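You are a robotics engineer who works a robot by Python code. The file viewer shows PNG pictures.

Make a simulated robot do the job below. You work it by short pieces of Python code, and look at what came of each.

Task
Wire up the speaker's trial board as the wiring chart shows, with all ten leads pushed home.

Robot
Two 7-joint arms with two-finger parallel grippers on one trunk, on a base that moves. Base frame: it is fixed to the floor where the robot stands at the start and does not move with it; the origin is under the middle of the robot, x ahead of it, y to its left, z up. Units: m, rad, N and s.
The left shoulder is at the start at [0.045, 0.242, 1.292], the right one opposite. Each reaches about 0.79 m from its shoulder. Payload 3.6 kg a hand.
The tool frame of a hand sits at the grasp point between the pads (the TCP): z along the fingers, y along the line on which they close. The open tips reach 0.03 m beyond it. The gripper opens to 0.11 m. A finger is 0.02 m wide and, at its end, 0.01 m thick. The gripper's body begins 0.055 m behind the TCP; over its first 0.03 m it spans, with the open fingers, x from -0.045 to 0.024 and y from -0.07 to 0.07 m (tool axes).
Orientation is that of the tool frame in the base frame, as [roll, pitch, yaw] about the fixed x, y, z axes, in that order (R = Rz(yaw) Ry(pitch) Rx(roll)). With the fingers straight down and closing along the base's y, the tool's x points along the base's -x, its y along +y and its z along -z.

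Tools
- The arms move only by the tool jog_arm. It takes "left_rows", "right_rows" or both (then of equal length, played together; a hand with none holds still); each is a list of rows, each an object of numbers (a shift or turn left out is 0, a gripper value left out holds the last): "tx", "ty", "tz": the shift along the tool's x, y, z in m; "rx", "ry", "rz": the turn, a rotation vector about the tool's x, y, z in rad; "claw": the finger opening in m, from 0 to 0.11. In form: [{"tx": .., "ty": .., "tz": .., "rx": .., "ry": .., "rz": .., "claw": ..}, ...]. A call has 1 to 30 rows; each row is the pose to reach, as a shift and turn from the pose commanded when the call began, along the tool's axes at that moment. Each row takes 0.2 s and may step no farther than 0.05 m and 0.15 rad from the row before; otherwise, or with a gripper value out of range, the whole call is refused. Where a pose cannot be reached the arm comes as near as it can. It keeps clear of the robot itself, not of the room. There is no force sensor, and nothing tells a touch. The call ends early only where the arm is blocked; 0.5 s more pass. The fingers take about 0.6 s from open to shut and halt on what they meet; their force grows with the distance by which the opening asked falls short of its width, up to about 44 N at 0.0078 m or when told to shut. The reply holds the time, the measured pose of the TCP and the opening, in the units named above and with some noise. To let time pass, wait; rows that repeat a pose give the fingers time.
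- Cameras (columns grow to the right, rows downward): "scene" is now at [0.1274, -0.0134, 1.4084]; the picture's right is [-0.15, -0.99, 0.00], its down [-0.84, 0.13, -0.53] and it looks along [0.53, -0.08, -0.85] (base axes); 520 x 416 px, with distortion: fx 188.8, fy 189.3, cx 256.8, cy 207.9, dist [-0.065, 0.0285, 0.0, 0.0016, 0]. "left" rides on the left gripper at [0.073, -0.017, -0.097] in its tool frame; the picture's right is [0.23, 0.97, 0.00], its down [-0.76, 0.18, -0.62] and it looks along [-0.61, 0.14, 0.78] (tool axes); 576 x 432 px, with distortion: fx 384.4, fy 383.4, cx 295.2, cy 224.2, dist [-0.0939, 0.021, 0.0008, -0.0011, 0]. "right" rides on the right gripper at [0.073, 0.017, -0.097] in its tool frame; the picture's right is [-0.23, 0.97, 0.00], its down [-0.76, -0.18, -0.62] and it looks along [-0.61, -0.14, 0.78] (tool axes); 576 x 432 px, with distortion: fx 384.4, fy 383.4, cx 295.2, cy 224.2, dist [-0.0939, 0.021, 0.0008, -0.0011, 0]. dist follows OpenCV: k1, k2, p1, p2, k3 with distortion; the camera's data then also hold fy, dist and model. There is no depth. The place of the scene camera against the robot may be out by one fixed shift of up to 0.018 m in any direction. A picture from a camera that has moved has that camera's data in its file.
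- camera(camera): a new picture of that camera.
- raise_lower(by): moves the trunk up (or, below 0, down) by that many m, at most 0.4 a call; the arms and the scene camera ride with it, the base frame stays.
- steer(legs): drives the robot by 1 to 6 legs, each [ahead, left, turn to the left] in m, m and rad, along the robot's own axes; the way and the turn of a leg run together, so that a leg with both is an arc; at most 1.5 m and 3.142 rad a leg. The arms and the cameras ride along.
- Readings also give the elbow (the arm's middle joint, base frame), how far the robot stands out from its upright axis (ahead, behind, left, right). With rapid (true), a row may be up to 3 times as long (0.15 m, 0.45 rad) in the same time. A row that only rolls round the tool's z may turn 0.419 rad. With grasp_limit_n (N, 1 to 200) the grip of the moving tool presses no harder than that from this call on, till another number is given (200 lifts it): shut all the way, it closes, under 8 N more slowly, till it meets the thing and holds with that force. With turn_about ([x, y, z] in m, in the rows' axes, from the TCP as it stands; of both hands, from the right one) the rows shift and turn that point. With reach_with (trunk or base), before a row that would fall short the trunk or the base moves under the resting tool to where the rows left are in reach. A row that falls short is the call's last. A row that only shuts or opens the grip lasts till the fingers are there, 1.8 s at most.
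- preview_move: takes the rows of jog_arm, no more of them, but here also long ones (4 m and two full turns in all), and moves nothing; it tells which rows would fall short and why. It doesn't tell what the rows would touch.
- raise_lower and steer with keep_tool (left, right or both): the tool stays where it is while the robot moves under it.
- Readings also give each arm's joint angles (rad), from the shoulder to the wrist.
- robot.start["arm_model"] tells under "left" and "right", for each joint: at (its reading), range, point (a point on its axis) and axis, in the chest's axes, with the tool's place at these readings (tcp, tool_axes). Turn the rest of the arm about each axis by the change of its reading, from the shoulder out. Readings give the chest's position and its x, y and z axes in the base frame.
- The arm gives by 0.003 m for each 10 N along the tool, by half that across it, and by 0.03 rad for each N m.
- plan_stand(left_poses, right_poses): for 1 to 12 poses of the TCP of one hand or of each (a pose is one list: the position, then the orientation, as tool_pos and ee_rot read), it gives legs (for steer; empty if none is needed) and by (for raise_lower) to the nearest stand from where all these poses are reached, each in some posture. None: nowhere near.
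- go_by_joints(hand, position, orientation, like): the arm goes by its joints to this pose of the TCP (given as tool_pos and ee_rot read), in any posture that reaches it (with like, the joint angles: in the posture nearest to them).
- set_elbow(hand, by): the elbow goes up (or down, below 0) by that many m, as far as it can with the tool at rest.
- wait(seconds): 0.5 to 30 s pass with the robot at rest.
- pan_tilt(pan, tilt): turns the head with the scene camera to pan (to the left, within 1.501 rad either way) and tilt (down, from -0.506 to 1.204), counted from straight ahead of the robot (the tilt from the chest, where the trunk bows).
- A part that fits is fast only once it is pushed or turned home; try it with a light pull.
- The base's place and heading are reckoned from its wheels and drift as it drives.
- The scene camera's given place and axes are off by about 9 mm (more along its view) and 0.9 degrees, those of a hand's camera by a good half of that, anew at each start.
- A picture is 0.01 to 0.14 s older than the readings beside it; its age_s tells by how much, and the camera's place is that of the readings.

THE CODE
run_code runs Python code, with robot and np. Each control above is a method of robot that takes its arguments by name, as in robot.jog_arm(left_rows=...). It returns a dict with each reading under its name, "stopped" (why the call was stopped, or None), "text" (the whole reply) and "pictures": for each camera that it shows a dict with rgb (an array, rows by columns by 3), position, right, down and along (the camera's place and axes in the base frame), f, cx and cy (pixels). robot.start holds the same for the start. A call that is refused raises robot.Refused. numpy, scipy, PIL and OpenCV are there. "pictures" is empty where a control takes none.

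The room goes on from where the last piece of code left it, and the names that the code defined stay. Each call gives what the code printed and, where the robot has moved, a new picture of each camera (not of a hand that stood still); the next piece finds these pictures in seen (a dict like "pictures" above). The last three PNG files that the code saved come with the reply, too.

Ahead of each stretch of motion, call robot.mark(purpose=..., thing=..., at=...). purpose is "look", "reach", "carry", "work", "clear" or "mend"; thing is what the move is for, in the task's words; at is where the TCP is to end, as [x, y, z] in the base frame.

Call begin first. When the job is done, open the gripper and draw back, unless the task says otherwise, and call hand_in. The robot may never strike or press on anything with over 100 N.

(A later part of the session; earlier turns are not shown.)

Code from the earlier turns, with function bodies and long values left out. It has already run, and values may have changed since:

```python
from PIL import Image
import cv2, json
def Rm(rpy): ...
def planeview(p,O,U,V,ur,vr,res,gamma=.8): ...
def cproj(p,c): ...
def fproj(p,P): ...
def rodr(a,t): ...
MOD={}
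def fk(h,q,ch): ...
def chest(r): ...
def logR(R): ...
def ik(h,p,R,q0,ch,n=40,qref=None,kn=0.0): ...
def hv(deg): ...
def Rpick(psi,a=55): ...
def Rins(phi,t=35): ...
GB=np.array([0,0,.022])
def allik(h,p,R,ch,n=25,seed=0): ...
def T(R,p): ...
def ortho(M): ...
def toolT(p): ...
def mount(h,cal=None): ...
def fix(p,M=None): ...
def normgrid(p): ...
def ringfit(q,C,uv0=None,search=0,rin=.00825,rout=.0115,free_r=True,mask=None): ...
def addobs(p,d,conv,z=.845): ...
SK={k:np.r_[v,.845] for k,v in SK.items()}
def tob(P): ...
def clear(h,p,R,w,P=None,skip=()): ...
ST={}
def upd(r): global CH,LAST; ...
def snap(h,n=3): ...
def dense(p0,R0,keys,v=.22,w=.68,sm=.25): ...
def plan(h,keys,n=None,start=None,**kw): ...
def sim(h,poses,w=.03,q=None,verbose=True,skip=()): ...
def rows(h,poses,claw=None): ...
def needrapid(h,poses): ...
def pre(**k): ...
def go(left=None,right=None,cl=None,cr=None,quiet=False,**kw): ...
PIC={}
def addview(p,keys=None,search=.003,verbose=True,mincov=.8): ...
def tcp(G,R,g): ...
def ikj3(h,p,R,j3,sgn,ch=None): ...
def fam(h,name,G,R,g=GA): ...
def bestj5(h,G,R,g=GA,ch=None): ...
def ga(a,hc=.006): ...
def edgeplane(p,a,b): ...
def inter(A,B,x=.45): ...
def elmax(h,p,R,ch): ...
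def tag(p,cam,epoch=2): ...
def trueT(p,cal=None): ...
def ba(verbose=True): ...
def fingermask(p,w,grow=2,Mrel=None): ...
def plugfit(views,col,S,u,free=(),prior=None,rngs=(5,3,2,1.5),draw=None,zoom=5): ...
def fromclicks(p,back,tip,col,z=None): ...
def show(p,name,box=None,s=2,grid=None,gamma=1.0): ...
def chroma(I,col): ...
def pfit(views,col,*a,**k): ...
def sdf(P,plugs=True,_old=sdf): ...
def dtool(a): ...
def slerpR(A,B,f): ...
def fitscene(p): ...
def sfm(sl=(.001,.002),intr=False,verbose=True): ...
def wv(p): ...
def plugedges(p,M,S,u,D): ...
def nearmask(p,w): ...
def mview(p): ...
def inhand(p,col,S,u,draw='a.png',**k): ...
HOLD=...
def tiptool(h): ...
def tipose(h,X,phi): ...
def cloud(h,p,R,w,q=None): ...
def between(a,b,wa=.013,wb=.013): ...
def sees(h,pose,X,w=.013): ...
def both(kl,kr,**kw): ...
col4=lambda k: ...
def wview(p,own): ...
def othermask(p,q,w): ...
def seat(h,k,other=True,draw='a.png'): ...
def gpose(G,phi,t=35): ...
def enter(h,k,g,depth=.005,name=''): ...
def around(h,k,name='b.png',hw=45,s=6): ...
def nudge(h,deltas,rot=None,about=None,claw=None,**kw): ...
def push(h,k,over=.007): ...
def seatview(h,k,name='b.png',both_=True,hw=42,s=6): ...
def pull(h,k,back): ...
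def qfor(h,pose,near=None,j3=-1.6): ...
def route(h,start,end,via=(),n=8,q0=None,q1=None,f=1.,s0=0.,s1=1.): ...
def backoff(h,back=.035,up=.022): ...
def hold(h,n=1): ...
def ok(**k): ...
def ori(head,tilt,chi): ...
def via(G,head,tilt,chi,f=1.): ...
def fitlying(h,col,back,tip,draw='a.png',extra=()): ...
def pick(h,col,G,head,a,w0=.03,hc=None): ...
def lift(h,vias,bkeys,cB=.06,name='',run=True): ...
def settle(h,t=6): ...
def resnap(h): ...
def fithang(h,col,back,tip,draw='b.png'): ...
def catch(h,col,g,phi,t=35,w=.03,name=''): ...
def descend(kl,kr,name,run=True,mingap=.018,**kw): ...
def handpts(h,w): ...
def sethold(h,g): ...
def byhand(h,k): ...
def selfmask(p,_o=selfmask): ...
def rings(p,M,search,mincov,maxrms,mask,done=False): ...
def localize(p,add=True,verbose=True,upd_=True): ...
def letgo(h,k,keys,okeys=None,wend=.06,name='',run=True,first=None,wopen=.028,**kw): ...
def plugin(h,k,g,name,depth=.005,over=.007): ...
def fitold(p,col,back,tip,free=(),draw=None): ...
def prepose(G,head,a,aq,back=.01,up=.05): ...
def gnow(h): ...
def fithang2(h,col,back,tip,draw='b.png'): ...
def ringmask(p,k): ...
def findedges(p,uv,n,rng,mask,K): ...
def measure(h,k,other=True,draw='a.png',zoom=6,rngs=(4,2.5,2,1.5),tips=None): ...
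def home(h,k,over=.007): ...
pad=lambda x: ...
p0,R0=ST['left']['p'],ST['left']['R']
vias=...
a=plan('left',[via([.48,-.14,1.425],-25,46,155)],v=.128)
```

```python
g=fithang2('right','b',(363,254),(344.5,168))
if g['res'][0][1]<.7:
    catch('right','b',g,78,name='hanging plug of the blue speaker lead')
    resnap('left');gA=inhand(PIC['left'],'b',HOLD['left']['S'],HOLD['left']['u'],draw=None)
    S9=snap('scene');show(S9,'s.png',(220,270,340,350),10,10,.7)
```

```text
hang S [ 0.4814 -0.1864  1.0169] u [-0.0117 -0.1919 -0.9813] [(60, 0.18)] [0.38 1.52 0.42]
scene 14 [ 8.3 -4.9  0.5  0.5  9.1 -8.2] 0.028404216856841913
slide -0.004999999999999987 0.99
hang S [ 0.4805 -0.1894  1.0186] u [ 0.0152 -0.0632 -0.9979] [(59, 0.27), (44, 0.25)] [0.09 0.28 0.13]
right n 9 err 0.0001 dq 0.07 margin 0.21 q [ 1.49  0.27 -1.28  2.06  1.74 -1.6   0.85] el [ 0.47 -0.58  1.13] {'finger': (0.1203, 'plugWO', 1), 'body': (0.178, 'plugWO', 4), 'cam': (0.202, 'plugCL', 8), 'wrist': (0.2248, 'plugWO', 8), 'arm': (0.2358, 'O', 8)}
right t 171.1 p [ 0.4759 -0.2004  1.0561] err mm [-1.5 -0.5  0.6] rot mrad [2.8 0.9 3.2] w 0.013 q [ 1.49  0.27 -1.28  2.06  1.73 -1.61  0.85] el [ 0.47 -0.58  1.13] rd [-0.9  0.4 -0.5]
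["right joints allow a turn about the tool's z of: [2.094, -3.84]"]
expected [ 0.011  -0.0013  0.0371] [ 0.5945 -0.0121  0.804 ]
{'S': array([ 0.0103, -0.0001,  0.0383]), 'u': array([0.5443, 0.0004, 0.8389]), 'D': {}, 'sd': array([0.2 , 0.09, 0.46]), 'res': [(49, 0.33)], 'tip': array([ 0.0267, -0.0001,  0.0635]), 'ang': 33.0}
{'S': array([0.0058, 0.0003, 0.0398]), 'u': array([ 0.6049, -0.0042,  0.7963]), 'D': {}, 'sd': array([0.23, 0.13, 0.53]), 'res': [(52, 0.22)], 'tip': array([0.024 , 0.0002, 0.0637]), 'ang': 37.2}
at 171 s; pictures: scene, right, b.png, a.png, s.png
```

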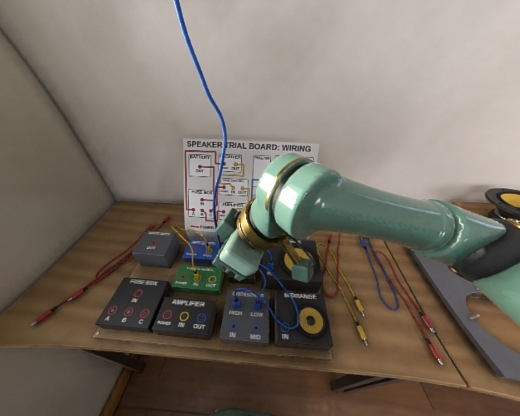

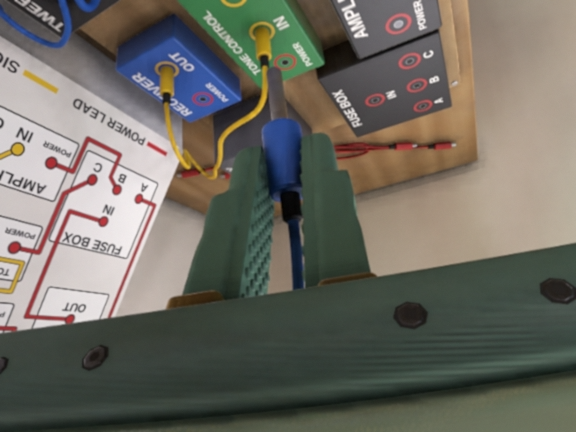

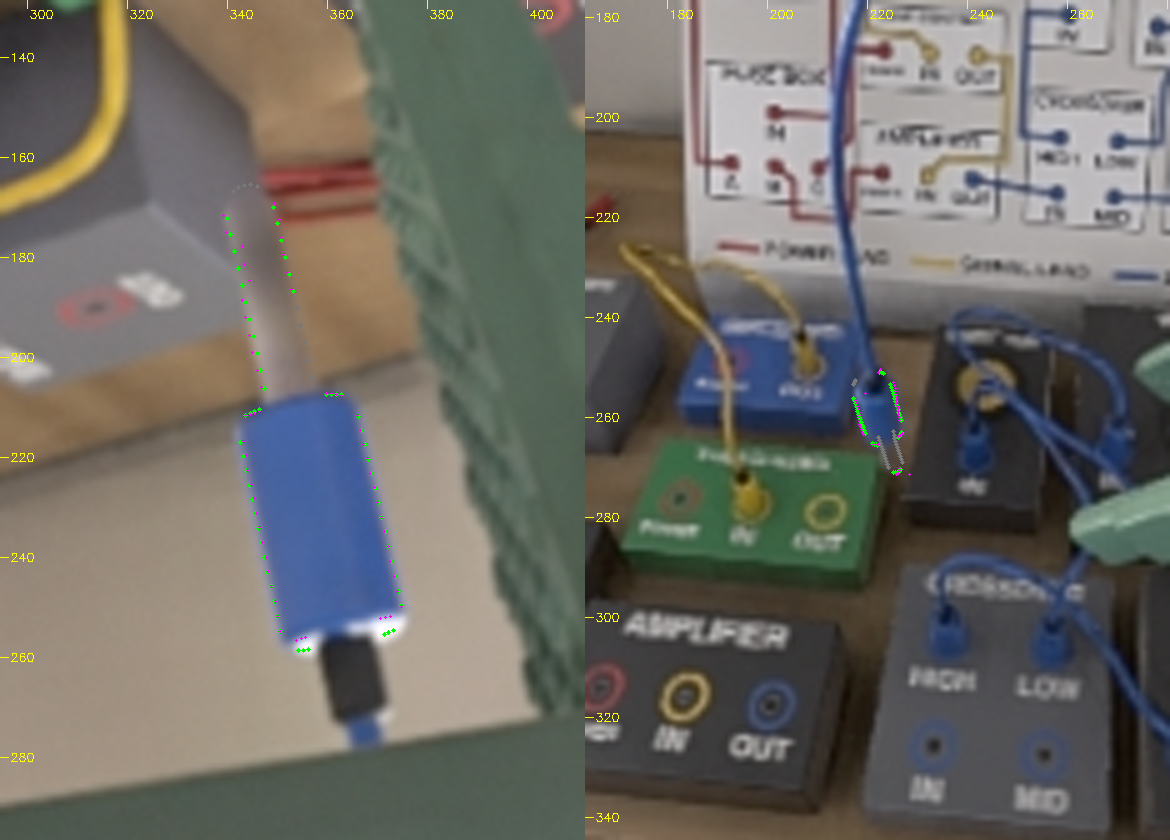

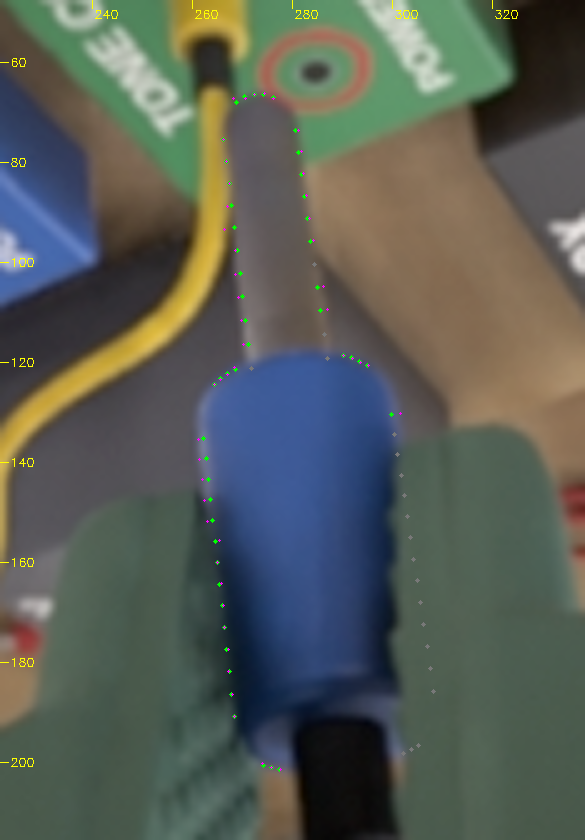

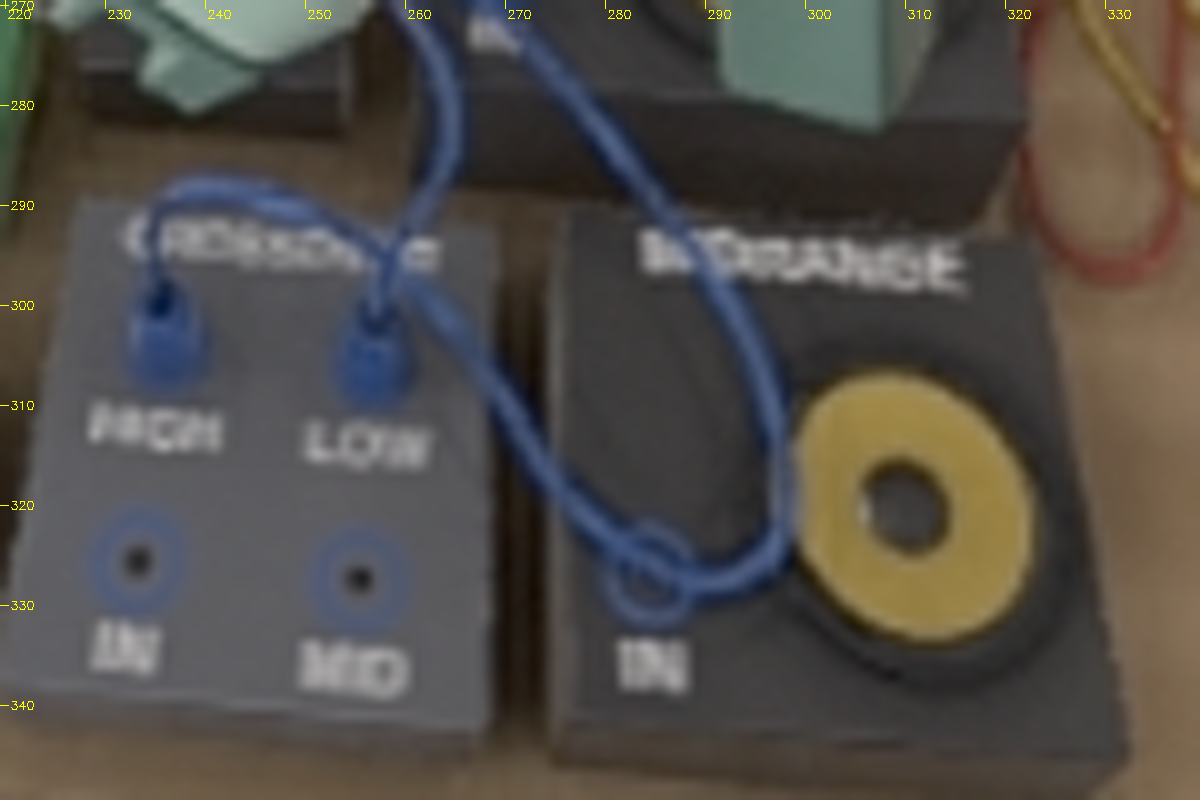

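```python
HOLD['left'].update(S=np.array([.006,0,.0395]),u=dtool(90-37))
eA=tipose('left',SK['CM']+[0,0,.009],-55);eB=tipose('right',SK['MI']+[-.042,-.012,.02],102)
print(sees('right',eB,col4('CM')),sees('right',eB,col4('MI')),sees('left',eA,col4('MI')))
def tilted(pose,h,dt):
    p,R=pose;G=p+R@GB;R2=R@rodr(np.array([0,1.,0]),np.radians(dt));return (G-R2@GB,R2)
print(tilted(eB,'right',10)[1][:,2],eB[1][:,2])
kr=[tipose('right',SK['MI']+[0,.02,.13],100)+(.6,),tipose('right',SK['MI']+[-.038,-.012,.09],106)+(.4,),eB+(.25,)]
kl=[via([.48,-.18,1.22],-45,30,135),via([.45,-.24,1.05],-60,24,120),tipose('left',SK['CM']+[-.002,0,.05],-57)+(.7,),eA+(.4,)]
descend(kl,kr,'',run=False)
```

```text
[([214, 119], 'ok'), ([215, 135], 'ok'), ([218, 191], 'hid'), ([221, 240], 'hid')] [([178, 62], 'ok'), ([178, 82], 'ok'), ([179, 156], 'ok'), ([180, 225], 'ok')] [([251, 133], 'ok'), ([247, 152], 'ok'), ([233, 217], 'ok'), ([222, 273], 'hid')]
[-0.0812  0.3818 -0.9207] [-0.1132  0.5324 -0.8389]
left n 20 err 0.0219 dq 0.21 margin 0.02 q [ 1.12  0.68 -1.57  2.49  0.96 -1.5   1.29] el [0.39 0.13 1.05] {'finger': (0.0285, 'plugCL', 19), 'body': (0.0783, 'plugCH', 19), 'cam': (0.1073, 'A', 19), 'wrist': (0.1251, 'plugCH', 19), 'arm': (0.1299, 'F', 16)}
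right n 20 err 0.0001 dq 0.11 margin 0.08 q [ 1.    0.81 -1.17  2.42  1.76 -1.51  0.12] el [ 0.36 -0.73  1.05] {'finger': (0.0586, 'M', 19), 'body': (0.1218, 'M', 19), 'cam': (0.1192, 'M', 19), 'wrist': (0.1531, 'M', 19), 'arm': (0.1782, 'table', 19)}
hands min gap (0.051, 14) max grip distance 0.390
preview: left hand would fall short: row 14, 15, 16, 17, 18, 19, 20 (row 14: joint 4 at its end (1 is at the shoulder); short by 0.024 m and 0.052 rad; another posture of the arm reaches the last pose; with reach_with the robot looks for a place from which the rows are in reach)
at 171 s; pictures: scene
```

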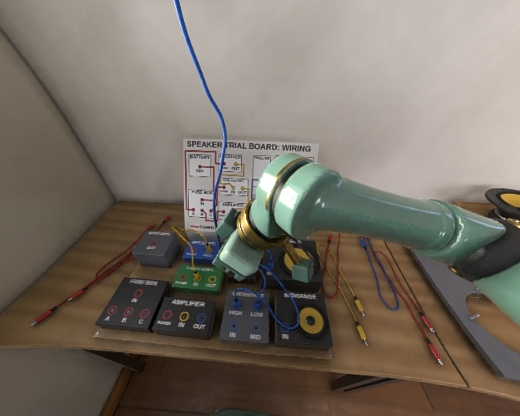

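```python
import inspect
for h in ('left','right'): print(h,ST[h]['p'],ST[h]['q'].round(2),gnow(h))
print(kl,kr)
Sx=snap('scene',2);show(Sx,'a.png',None,2,None,.8);show(PIC['left'],'b.png',None,1.5);show(PIC['right'],'c.png',None,1.5)
```

```text
left [ 0.4641 -0.1349  1.4417] [ 2.47  0.68 -1.04  1.79  2.65 -2.26  1.7 ] [ 0.4785 -0.1416  1.4265]
right [ 0.4764 -0.1998  1.0557] [ 1.49  0.27 -1.28  2.06  1.73 -1.61  0.85] [ 0.4792 -0.1881  1.0373]
[(array([ 0.4722, -0.1722,  1.2391]), array([[-0.6124,  0.7071,  0.3536],
       [ 0.6124,  0.7071, -0.3536],
       [-0.5   ,  0.    , -0.866 ]]), 1.0), (array([ 0.4455, -0.2323,  1.0701]), array([[-0.4568,  0.866 ,  0.2034],
       [ 0.7912,  0.5   , -0.3522],
       [-0.4067,  0.    , -0.9135]]), 1.0), (array([ 0.4128, -0.2441,  0.9597]), array([[-0.435 ,  0.8387,  0.3278],
       [ 0.6698,  0.5446, -0.5047],
       [-0.6018,  0.    , -0.7986]]), 0.7), (array([ 0.4143, -0.2445,  0.9187]), array([[-0.4581,  0.8192,  0.3452],
       [ 0.6542,  0.5736, -0.493 ],
       [-0.6018,  0.    , -0.7986]]), 0.4)] [(array([ 0.4328, -0.3179,  1.0562]), array([[ 0.1457, -0.9848, -0.0945],
       [-0.8261, -0.1736,  0.536 ],
       [-0.5443,  0.    , -0.8389]]), 0.6), (array([ 0.396 , -0.3496,  1.0162]), array([[ 0.2312, -0.9613, -0.15  ],
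       [-0.8064, -0.2756,  0.5232],
       [-0.5443,  0.    , -0.8389]]), 0.4), (array([ 0.3912, -0.3498,  0.9462]), array([[ 0.1744, -0.9781, -0.1132],
       [-0.8206, -0.2079,  0.5324],
       [-0.5443, -0.    , -0.8389]]), 0.25)]
at 171 s; pictures: a.png, b.png, c.png
```

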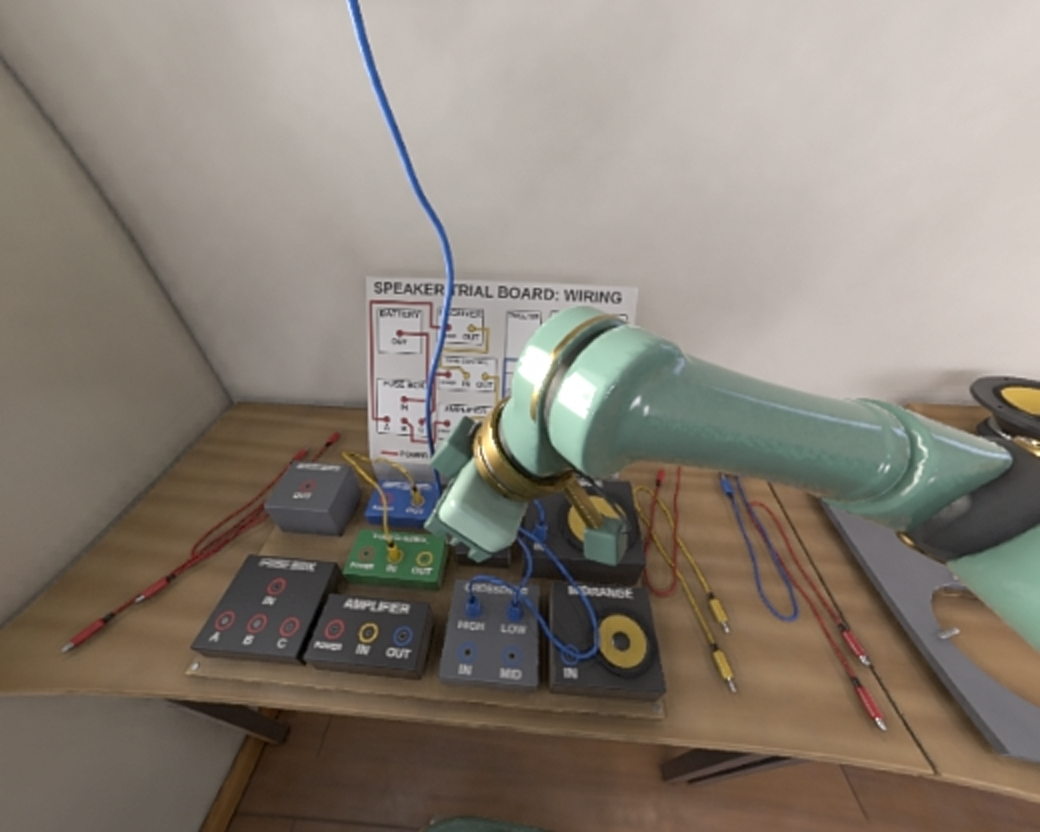

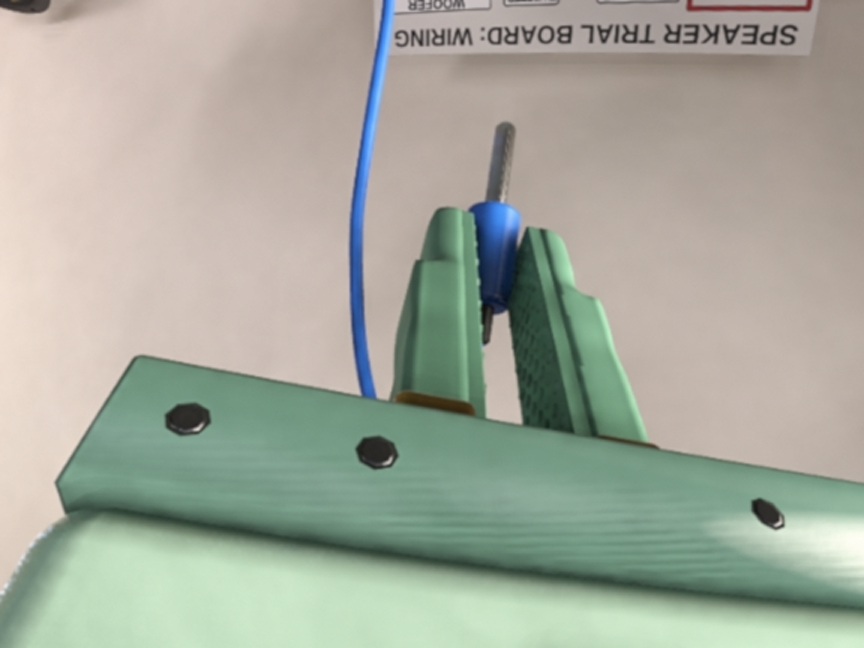

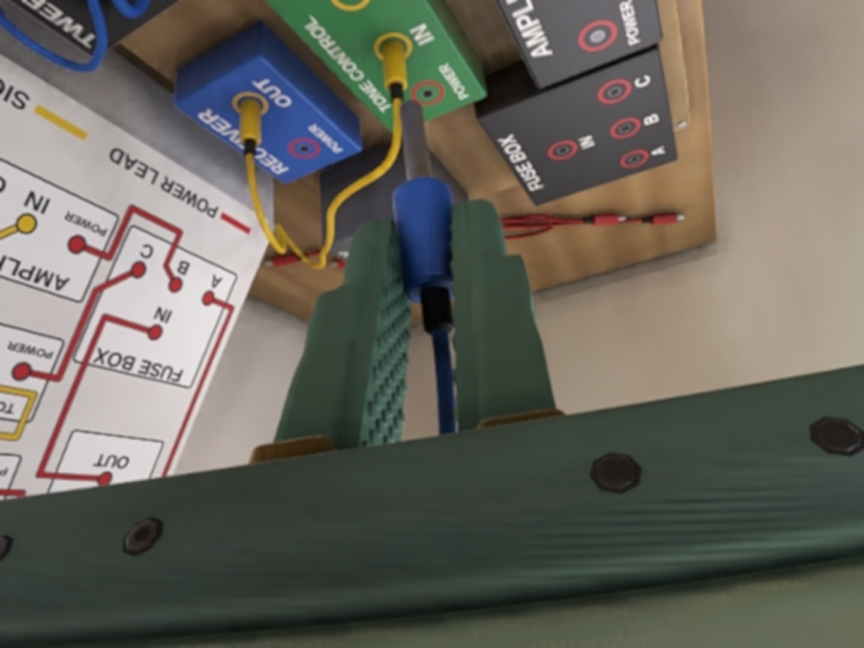

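```python
for phi,mids in [(-70,[(( .50,-.19,1.22),-50,30),((.465,-.25,1.05),-72,24)]),
                 (-75,[(( .51,-.20,1.22),-50,30),((.475,-.26,1.05),-75,24)]),
                 (-80,[(( .51,-.20,1.22),-55,30),((.475,-.26,1.05),-80,24)])]:
    eA=tipose('left',SK['CM']+[0,0,.009],phi)
    kl=[gpose(G,ph,t)+(1.,) for G,ph,t in mids]+[tipose('left',SK['CM']+[0.002,0,.05],phi)+(.7,),eA+(.4,)]
    print(phi)
    descend(kl,kr,'x',run=False)
print(MOD['left']['lim'])
```

```text
-70
left n 20 err 0.0001 dq 0.17 margin 0.03 q [ 0.59  0.6  -0.95  2.44  1.26 -1.69  0.63] el [0.3  0.12 0.95] {'finger': (0.0283, 'plugCL', 19), 'body': (0.0695, 'plugCH', 19), 'cam': (0.0907, 'A', 19), 'wrist': (0.1156, 'plugCH', 19), 'arm': (0.0701, 'F', 16)}
right n 20 err 0.0001 dq 0.11 margin 0.08 q [ 1.    0.81 -1.17  2.42  1.76 -1.51  0.12] el [ 0.36 -0.73  1.05] {'finger': (0.0586, 'M', 19), 'body': (0.1218, 'M', 19), 'cam': (0.1192, 'M', 19), 'wrist': (0.1531, 'M', 19), 'arm': (0.1782, 'table', 19)}
hands min gap (0.053, 14) max grip distance 0.390
-75
left n 21 err 0.0001 dq 0.16 margin 0.06 q [ 0.56  0.59 -0.89  2.42  1.34 -1.71  0.5 ] el [0.3  0.11 0.95] {'finger': (0.0286, 'plugCL', 20), 'body': (0.0677, 'plugCH', 20), 'cam': (0.0871, 'A', 20), 'wrist': (0.1126, 'plugCH', 20), 'arm': (0.0677, 'F', 16)}
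right n 21 err 0.0001 dq 0.10 margin 0.08 q [ 1.    0.81 -1.17  2.42  1.76 -1.51  0.12] el [ 0.36 -0.73  1.05] {'finger': (0.0586, 'M', 20), 'body': (0.1218, 'M', 20), 'cam': (0.1192, 'M', 20), 'wrist': (0.1531, 'M', 20), 'arm': (0.1782, 'table', 20)}
hands min gap (0.053, 15) max grip distance 0.391
-80
left n 20 err 0.0001 dq 0.17 margin 0.10 q [ 0.52  0.55 -0.81  2.38  1.44 -1.77  0.39] el [0.29 0.11 0.94] {'finger': (0.0278, 'plugCL', 18), 'body': (0.0659, 'plugCH', 19), 'cam': (0.0851, 'A', 19), 'wrist': (0.1098, 'plugCH', 19), 'arm': (0.0633, 'F', 15)}
right n 20 err 0.0001 dq 0.11 margin 0.08 q [ 1.    0.81 -1.17  2.42  1.76 -1.51  0.12] el [ 0.36 -0.73  1.05] {'finger': (0.0586, 'M', 19), 'body': (0.1218, 'M', 19), 'cam': (0.1192, 'M', 19), 'wrist': (0.1531, 'M', 19), 'arm': (0.1782, 'table', 19)}
hands min gap (0.054, 14) max grip distance 0.390
[[-1.1519  2.9671]
 [-0.4014  2.5656]
 [-2.5656  2.5656]
 [ 0.0349  2.5133]
 [-2.8623  2.8623]
 [-2.8623  2.8623]
 [-3.002   3.002 ]]
at 171 s; pictures: scene
```

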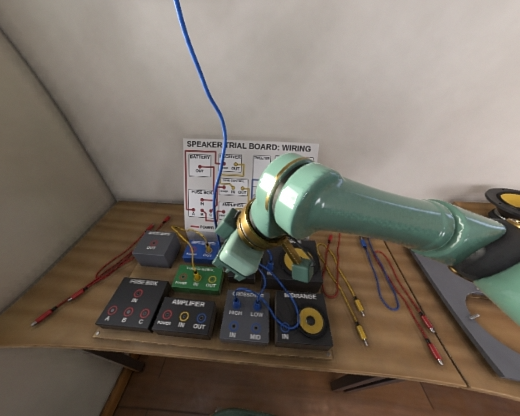

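```python
phi=-75
eA=tipose('left',SK['CM']+[0,0,.009],phi)
kl=[gpose((.51,-.20,1.22),-50,30)+(1.,),gpose((.47,-.26,1.05),-75,24)+(1.,),tipose('left',SK['CM']+[-0.004,0,.05],phi)+(.7,),eA+(.4,)]
print(sees('right',kr[-1][:2],col4('CM')),sees('right',kr[-1][:2],col4('MI')),sees('left',eA,col4('CM')),sees('left',eA,col4('MI')))
descend(kl,kr,'blue lead: crossover MID to midrange',run=False)
```

```text
[([214, 119], 'ok'), ([215, 135], 'ok'), ([218, 191], 'hid'), ([221, 240], 'hid')] [([178, 62], 'ok'), ([178, 82], 'ok'), ([179, 156], 'ok'), ([180, 225], 'ok')] [([339, 65], 'ok'), ([336, 88], 'hid'), ([325, 166], 'hid'), ([315, 236], 'hid')] [([285, 147], 'hid'), ([282, 166], 'hid'), ([271, 228], 'hid'), ([262, 281], 'hid')]
left n 21 err 0.0001 dq 0.16 margin 0.05 q [ 0.57  0.59 -0.89  2.42  1.34 -1.71  0.5 ] el [0.3  0.12 0.95] {'finger': (0.0286, 'plugCL', 20), 'body': (0.0677, 'plugCH', 20), 'cam': (0.0871, 'A', 20), 'wrist': (0.1126, 'plugCH', 20), 'arm': (0.0683, 'F', 16)}
right n 21 err 0.0001 dq 0.10 margin 0.08 q [ 1.    0.81 -1.17  2.42  1.76 -1.51  0.12] el [ 0.36 -0.73  1.05] {'finger': (0.0586, 'M', 20), 'body': (0.1218, 'M', 20), 'cam': (0.1192, 'M', 20), 'wrist': (0.1531, 'M', 20), 'arm': (0.1782, 'table', 20)}
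hands min gap (0.051, 15) max grip distance 0.391
at 171 s; pictures: scene
```

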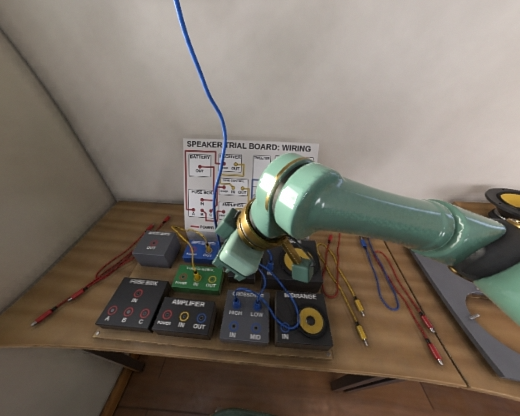

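```python
descend(kl,kr,'blue lead: crossover MID to midrange',run=True)
g=measure('left','CM',zoom=8)
```

```text
left n 21 err 0.0001 dq 0.16 margin 0.05 q [ 0.57  0.59 -0.89  2.42  1.34 -1.71  0.5 ] el [0.3  0.12 0.95] {'finger': (0.0286, 'plugCL', 20), 'body': (0.0677, 'plugCH', 20), 'cam': (0.0871, 'A', 20), 'wrist': (0.1126, 'plugCH', 20), 'arm': (0.0683, 'F', 16)}
right n 21 err 0.0001 dq 0.10 margin 0.08 q [ 1.    0.81 -1.17  2.42  1.76 -1.51  0.12] el [ 0.36 -0.73  1.05] {'finger': (0.0586, 'M', 20), 'body': (0.1218, 'M', 20), 'cam': (0.1192, 'M', 20), 'wrist': (0.1531, 'M', 20), 'arm': (0.1782, 'table', 20)}
hands min gap (0.051, 15) max grip distance 0.391
left t 175.6 p [ 0.4201 -0.24    0.9191] err mm [-0.2  1.7  0.4] rot mrad [ 0.1  4.4 -7. ] w 0.0131 q [ 0.57  0.58 -0.89  2.42  1.36 -1.72  0.51] el [0.3  0.11 0.95] rd [ 1.3 -2.9  0.2]
right t 175.6 p [ 0.3918 -0.35    0.9469] err mm [ 0.6 -0.2  0.7] rot mrad [ 4.8  2.  -0.8] w 0.013 q [ 1.    0.81 -1.18  2.43  1.76 -1.5   0.12] el [ 0.36 -0.73  1.05] rd [-2.5  0.5 -1.6]
["left joints allow a turn about the tool's z of: [3.665, -2.618]", "right joints allow a turn about the tool's z of: [2.793, -3.142]"]
left loc ['CM', 'CL'] [ 1.3 -1.2  0.3 -0.1 -0.2 -0.3] px [0.02 0.5 ]
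right loc ['RP', 'RO'] [-0.1 -0.2 -0.6 -0.1  0.2 -0.1] px [0.02 0.55]
left CM tip off mm [ 1.8  -1.33  9.47] tilt deg [ 0.6 -1.6] in hand [ 5.3  0.3 40.4] 35.2 0.4 res [(44, 0.8), (36, 0.38)] sd [0.06 0.11 0.07]
at 176 s; pictures: scene, right, left, a.png
```

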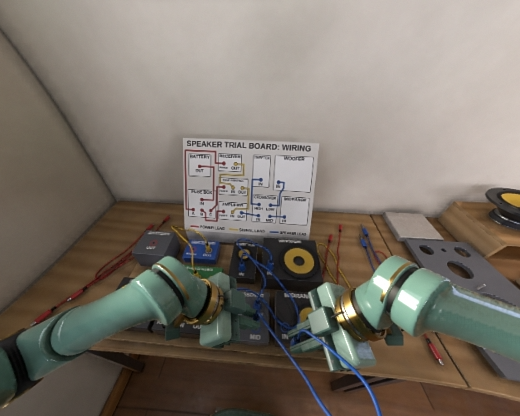

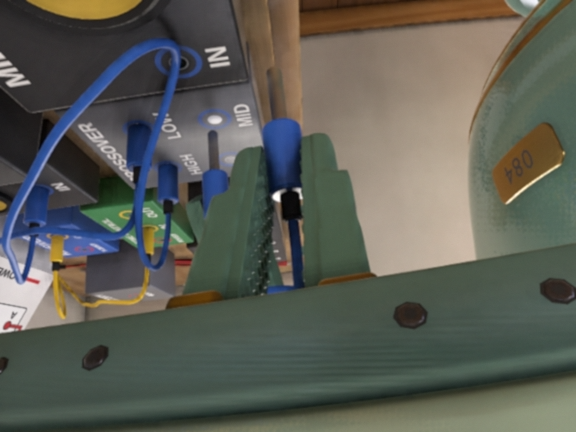

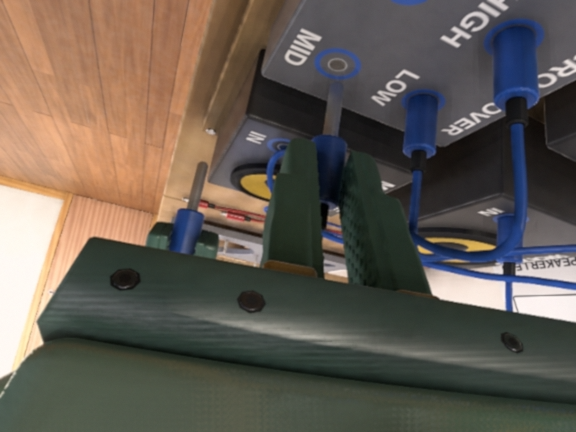

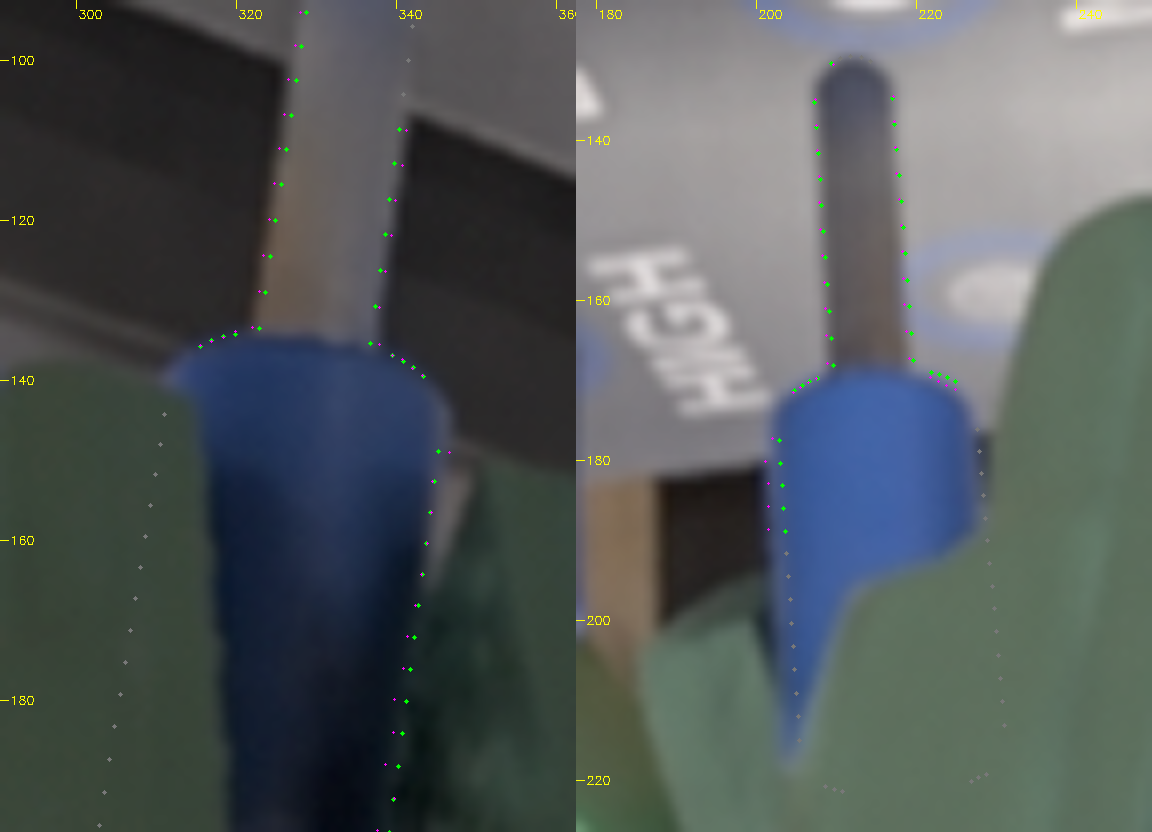

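```python
def ringover(h,ks,name=None,hw=30,s=8,gamma=1.):
    p=PIC[h];ims=[]
    for k in ks:
        uv=cproj(p,(SK[k]-p['M'][:3,3])@p['M'][:3,:3]);x0=int(np.clip(uv[0]-hw,0,576-2*hw));y0=int(np.clip(uv[1]-hw,0,432-2*hw))
        im=show(p,None,(x0,y0,x0+2*hw,y0+2*hw),s,20,gamma);a=np.linspace(0,2*np.pi,24,endpoint=False)
        for r in (.00825,.0115):
            e=cproj(p,(SK[k]+r*np.c_[np.cos(a),np.sin(a),0*a]-p['M'][:3,3])@p['M'][:3,:3])
            for x in e: cv2.circle(im,tuple(((x-[x0,y0]+.5)*s).astype(int).tolist()),1,(0,255,0),-1)
        ims.append(im)
    im=np.hstack(ims)
    if name: Image.fromarray(im).save(name)
    return im
Image.fromarray(np.vstack([ringover('right',['CM','MI']),ringover('left',['CM','MI'])])).save('b.png')
```

```text
at 176 s; pictures: b.png
```

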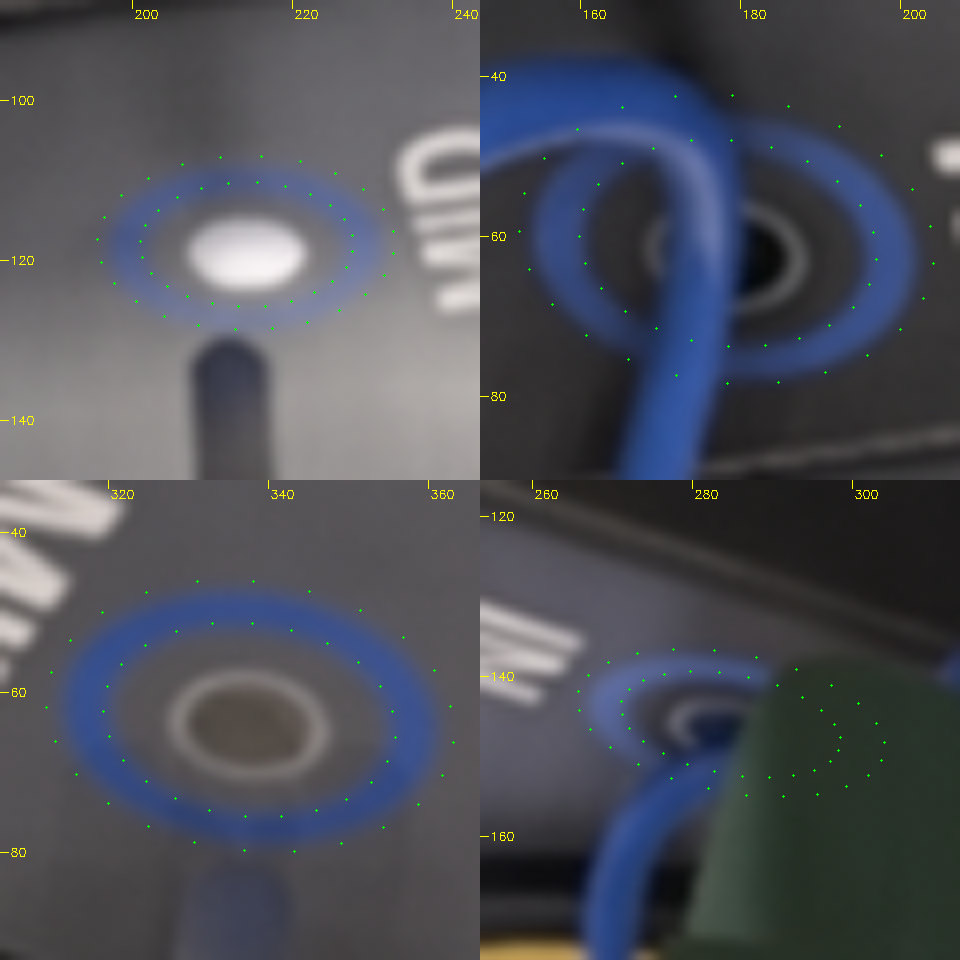

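```python
src=inspect.getsource(localize).replace("def localize(p,add=True,verbose=True,upd_=True):","def localize(p,add=True,verbose=True,upd_=True,extra=None):")
src=src.replace("d,e=solve(os_,d);p['nr']=len(os_)","os_=[o for o in os_ if o['k'] not in (extra or {})]+[dict(k=k,uv=np.array(v,float),w=2.) for k,v in (extra or {}).items()];d,e=solve(os_,d);p['nr']=len(os_)")
SRC={'localize':src};exec(src,globals())
def blob(p,uv,r=8):
    x,y=int(round(uv[0])),int(round(uv[1]));I=p['rgb'][y-r:y+r+1,x-r-3:x+r+4].astype(float).min(2);th=(I.max()+np.median(I[[0,-1]]))/2
    W=np.clip((I-th)/(I.max()-th)*3+.5,0,1);yy,xx=np.mgrid[y-r:y+r+1,x-r-3:x+r+4];return np.array([(W*xx).sum(),(W*yy).sum()])/W.sum()
p=PIC['right'];uv=blob(p,(214,119));print(uv,cproj(p,(SK['CM']-p['M'][:3,3])@p['M'][:3,:3]))
localize(p,add=False,extra={'CM':uv})
g=measure('left','CM',zoom=8)
Image.fromarray(np.vstack([ringover('right',['CM','MI'])])).save('b.png')
```

```text
[214.7324 119.6639] [214.447  118.3389]
right loc ['RP', 'RO', 'CM'] [-0.1 -1.3 -1.1  1.1 -1.   1.3] px [0.05 0.5  0.04]
left CM tip off mm [ 1.84 -1.51  9.06] tilt deg [ 0.2 -1. ] in hand [ 5.1  0.5 41. ] 35.9 0.2 res [(44, 0.76), (36, 0.23)] sd [0.06 0.11 0.06]
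at 176 s; pictures: a.png, b.png
```

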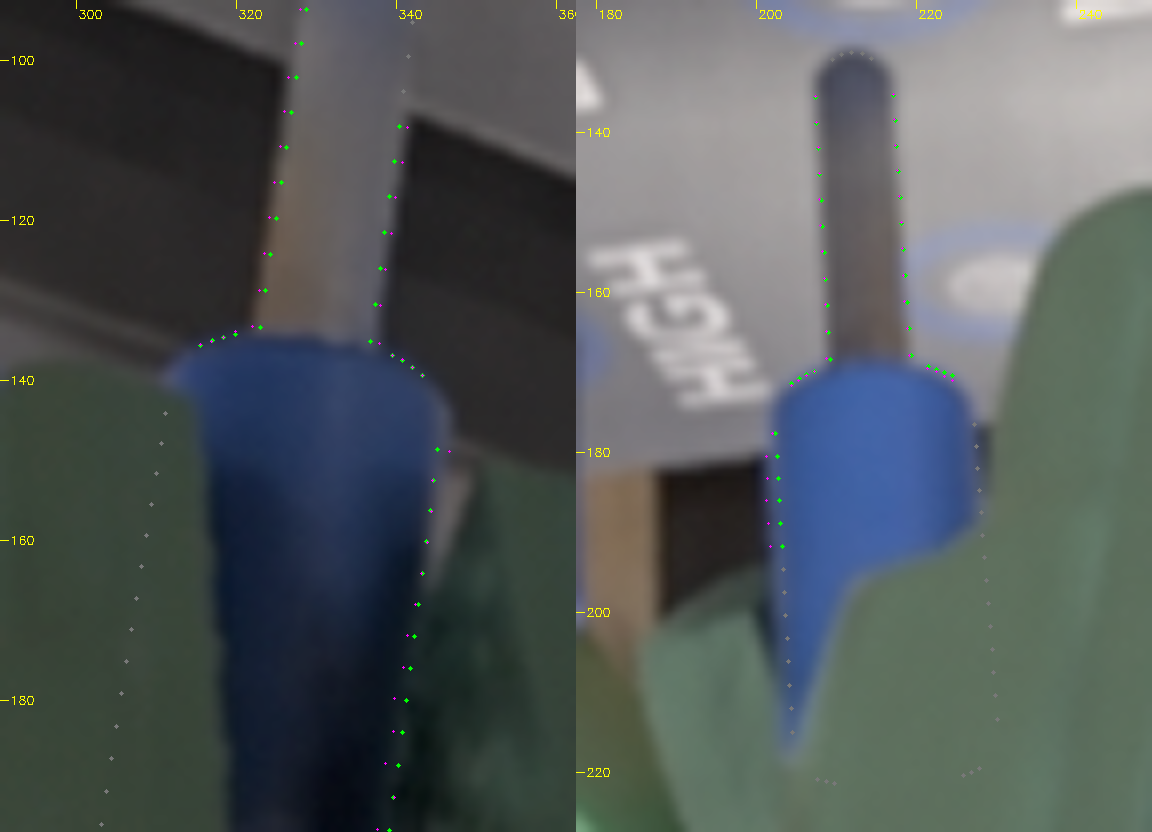

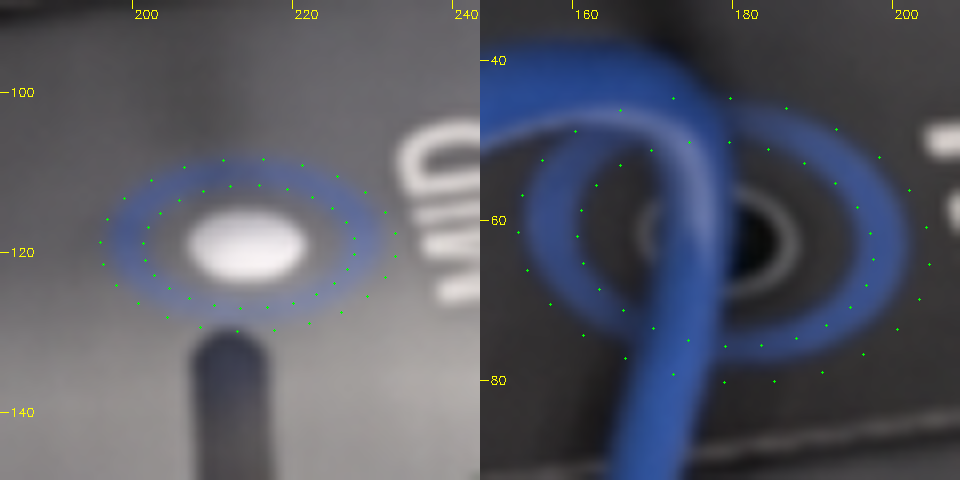

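```python
plugin('left','CM',g,'blue plug into crossover MID',depth=.005)
```

```text
["left joints allow a turn about the tool's z of: [3.665, -2.618]"]
left t 177.4 moved [ -1.16  -0.59 -14.22] asked [ -1.59   0.38 -13.7 ] rot [12.8  3.1  6.4] w 0.0131 rings 3
tip by hand [ 0.51 -1.25 -5.43]
depth -5.4 slip -0.0
["left joints allow a turn about the tool's z of: [4.712, -2.793]"]
left loc ['CI'] [ 0.7 -0.8  1.7  0.  -0.  -0. ] px [0.02]
left t 178.8 moved [ -0.42   0.16 -25.47] asked [  0.     0.   -31.57] rot [ -9.7 -11.3   1.9] w 0.0131 rings 1
shoulder by hand [-0.04 -0.02  0.09]
["left joints allow a turn about the tool's z of: [4.712, -2.793]"]
left t 179.5 moved [-0.06 -0.12  0.61] asked [0.   0.   8.39] rot [13.8  8.  -3.2] w 0.0131 rings 2
shoulder by hand [-0.21 -0.11  0.13]
at 180 s; pictures: scene, left, b.png
```

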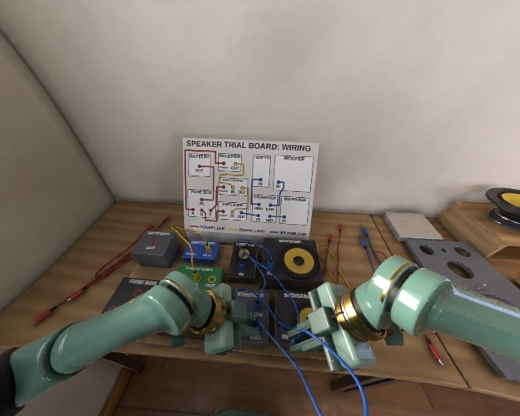

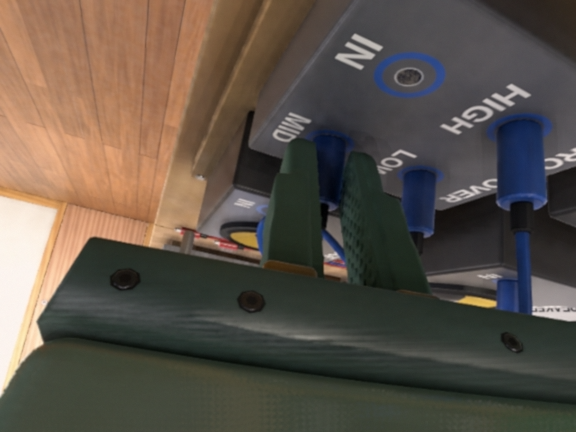

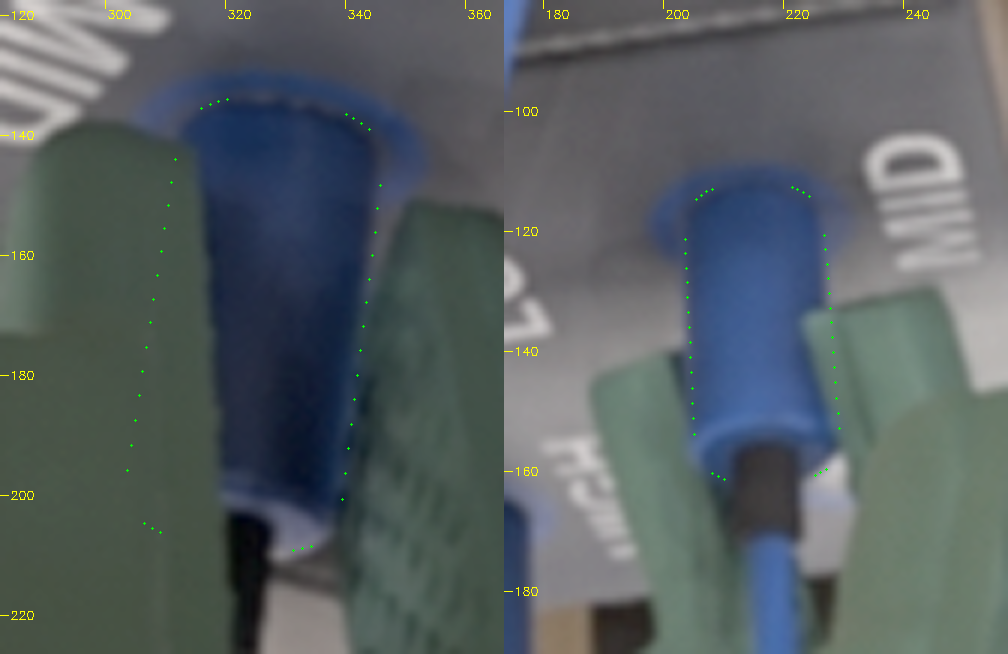

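```python
Sx=snap('scene',3);fitscene(Sx)
show(Sx,'a.png',(225,235,345,355),8,10,.7)
show(PIC['right'],'b.png',(0,0,300,300),3,20,.7)
show(PIC['left'],'c.png',(200,150,360,290),6,20,.6)
```

```text
scene 7 [  9.4  20.4  -3.8  47.8   3.  -15.6] 0.5406367316403191
at 180 s; pictures: a.png, b.png, c.png
```

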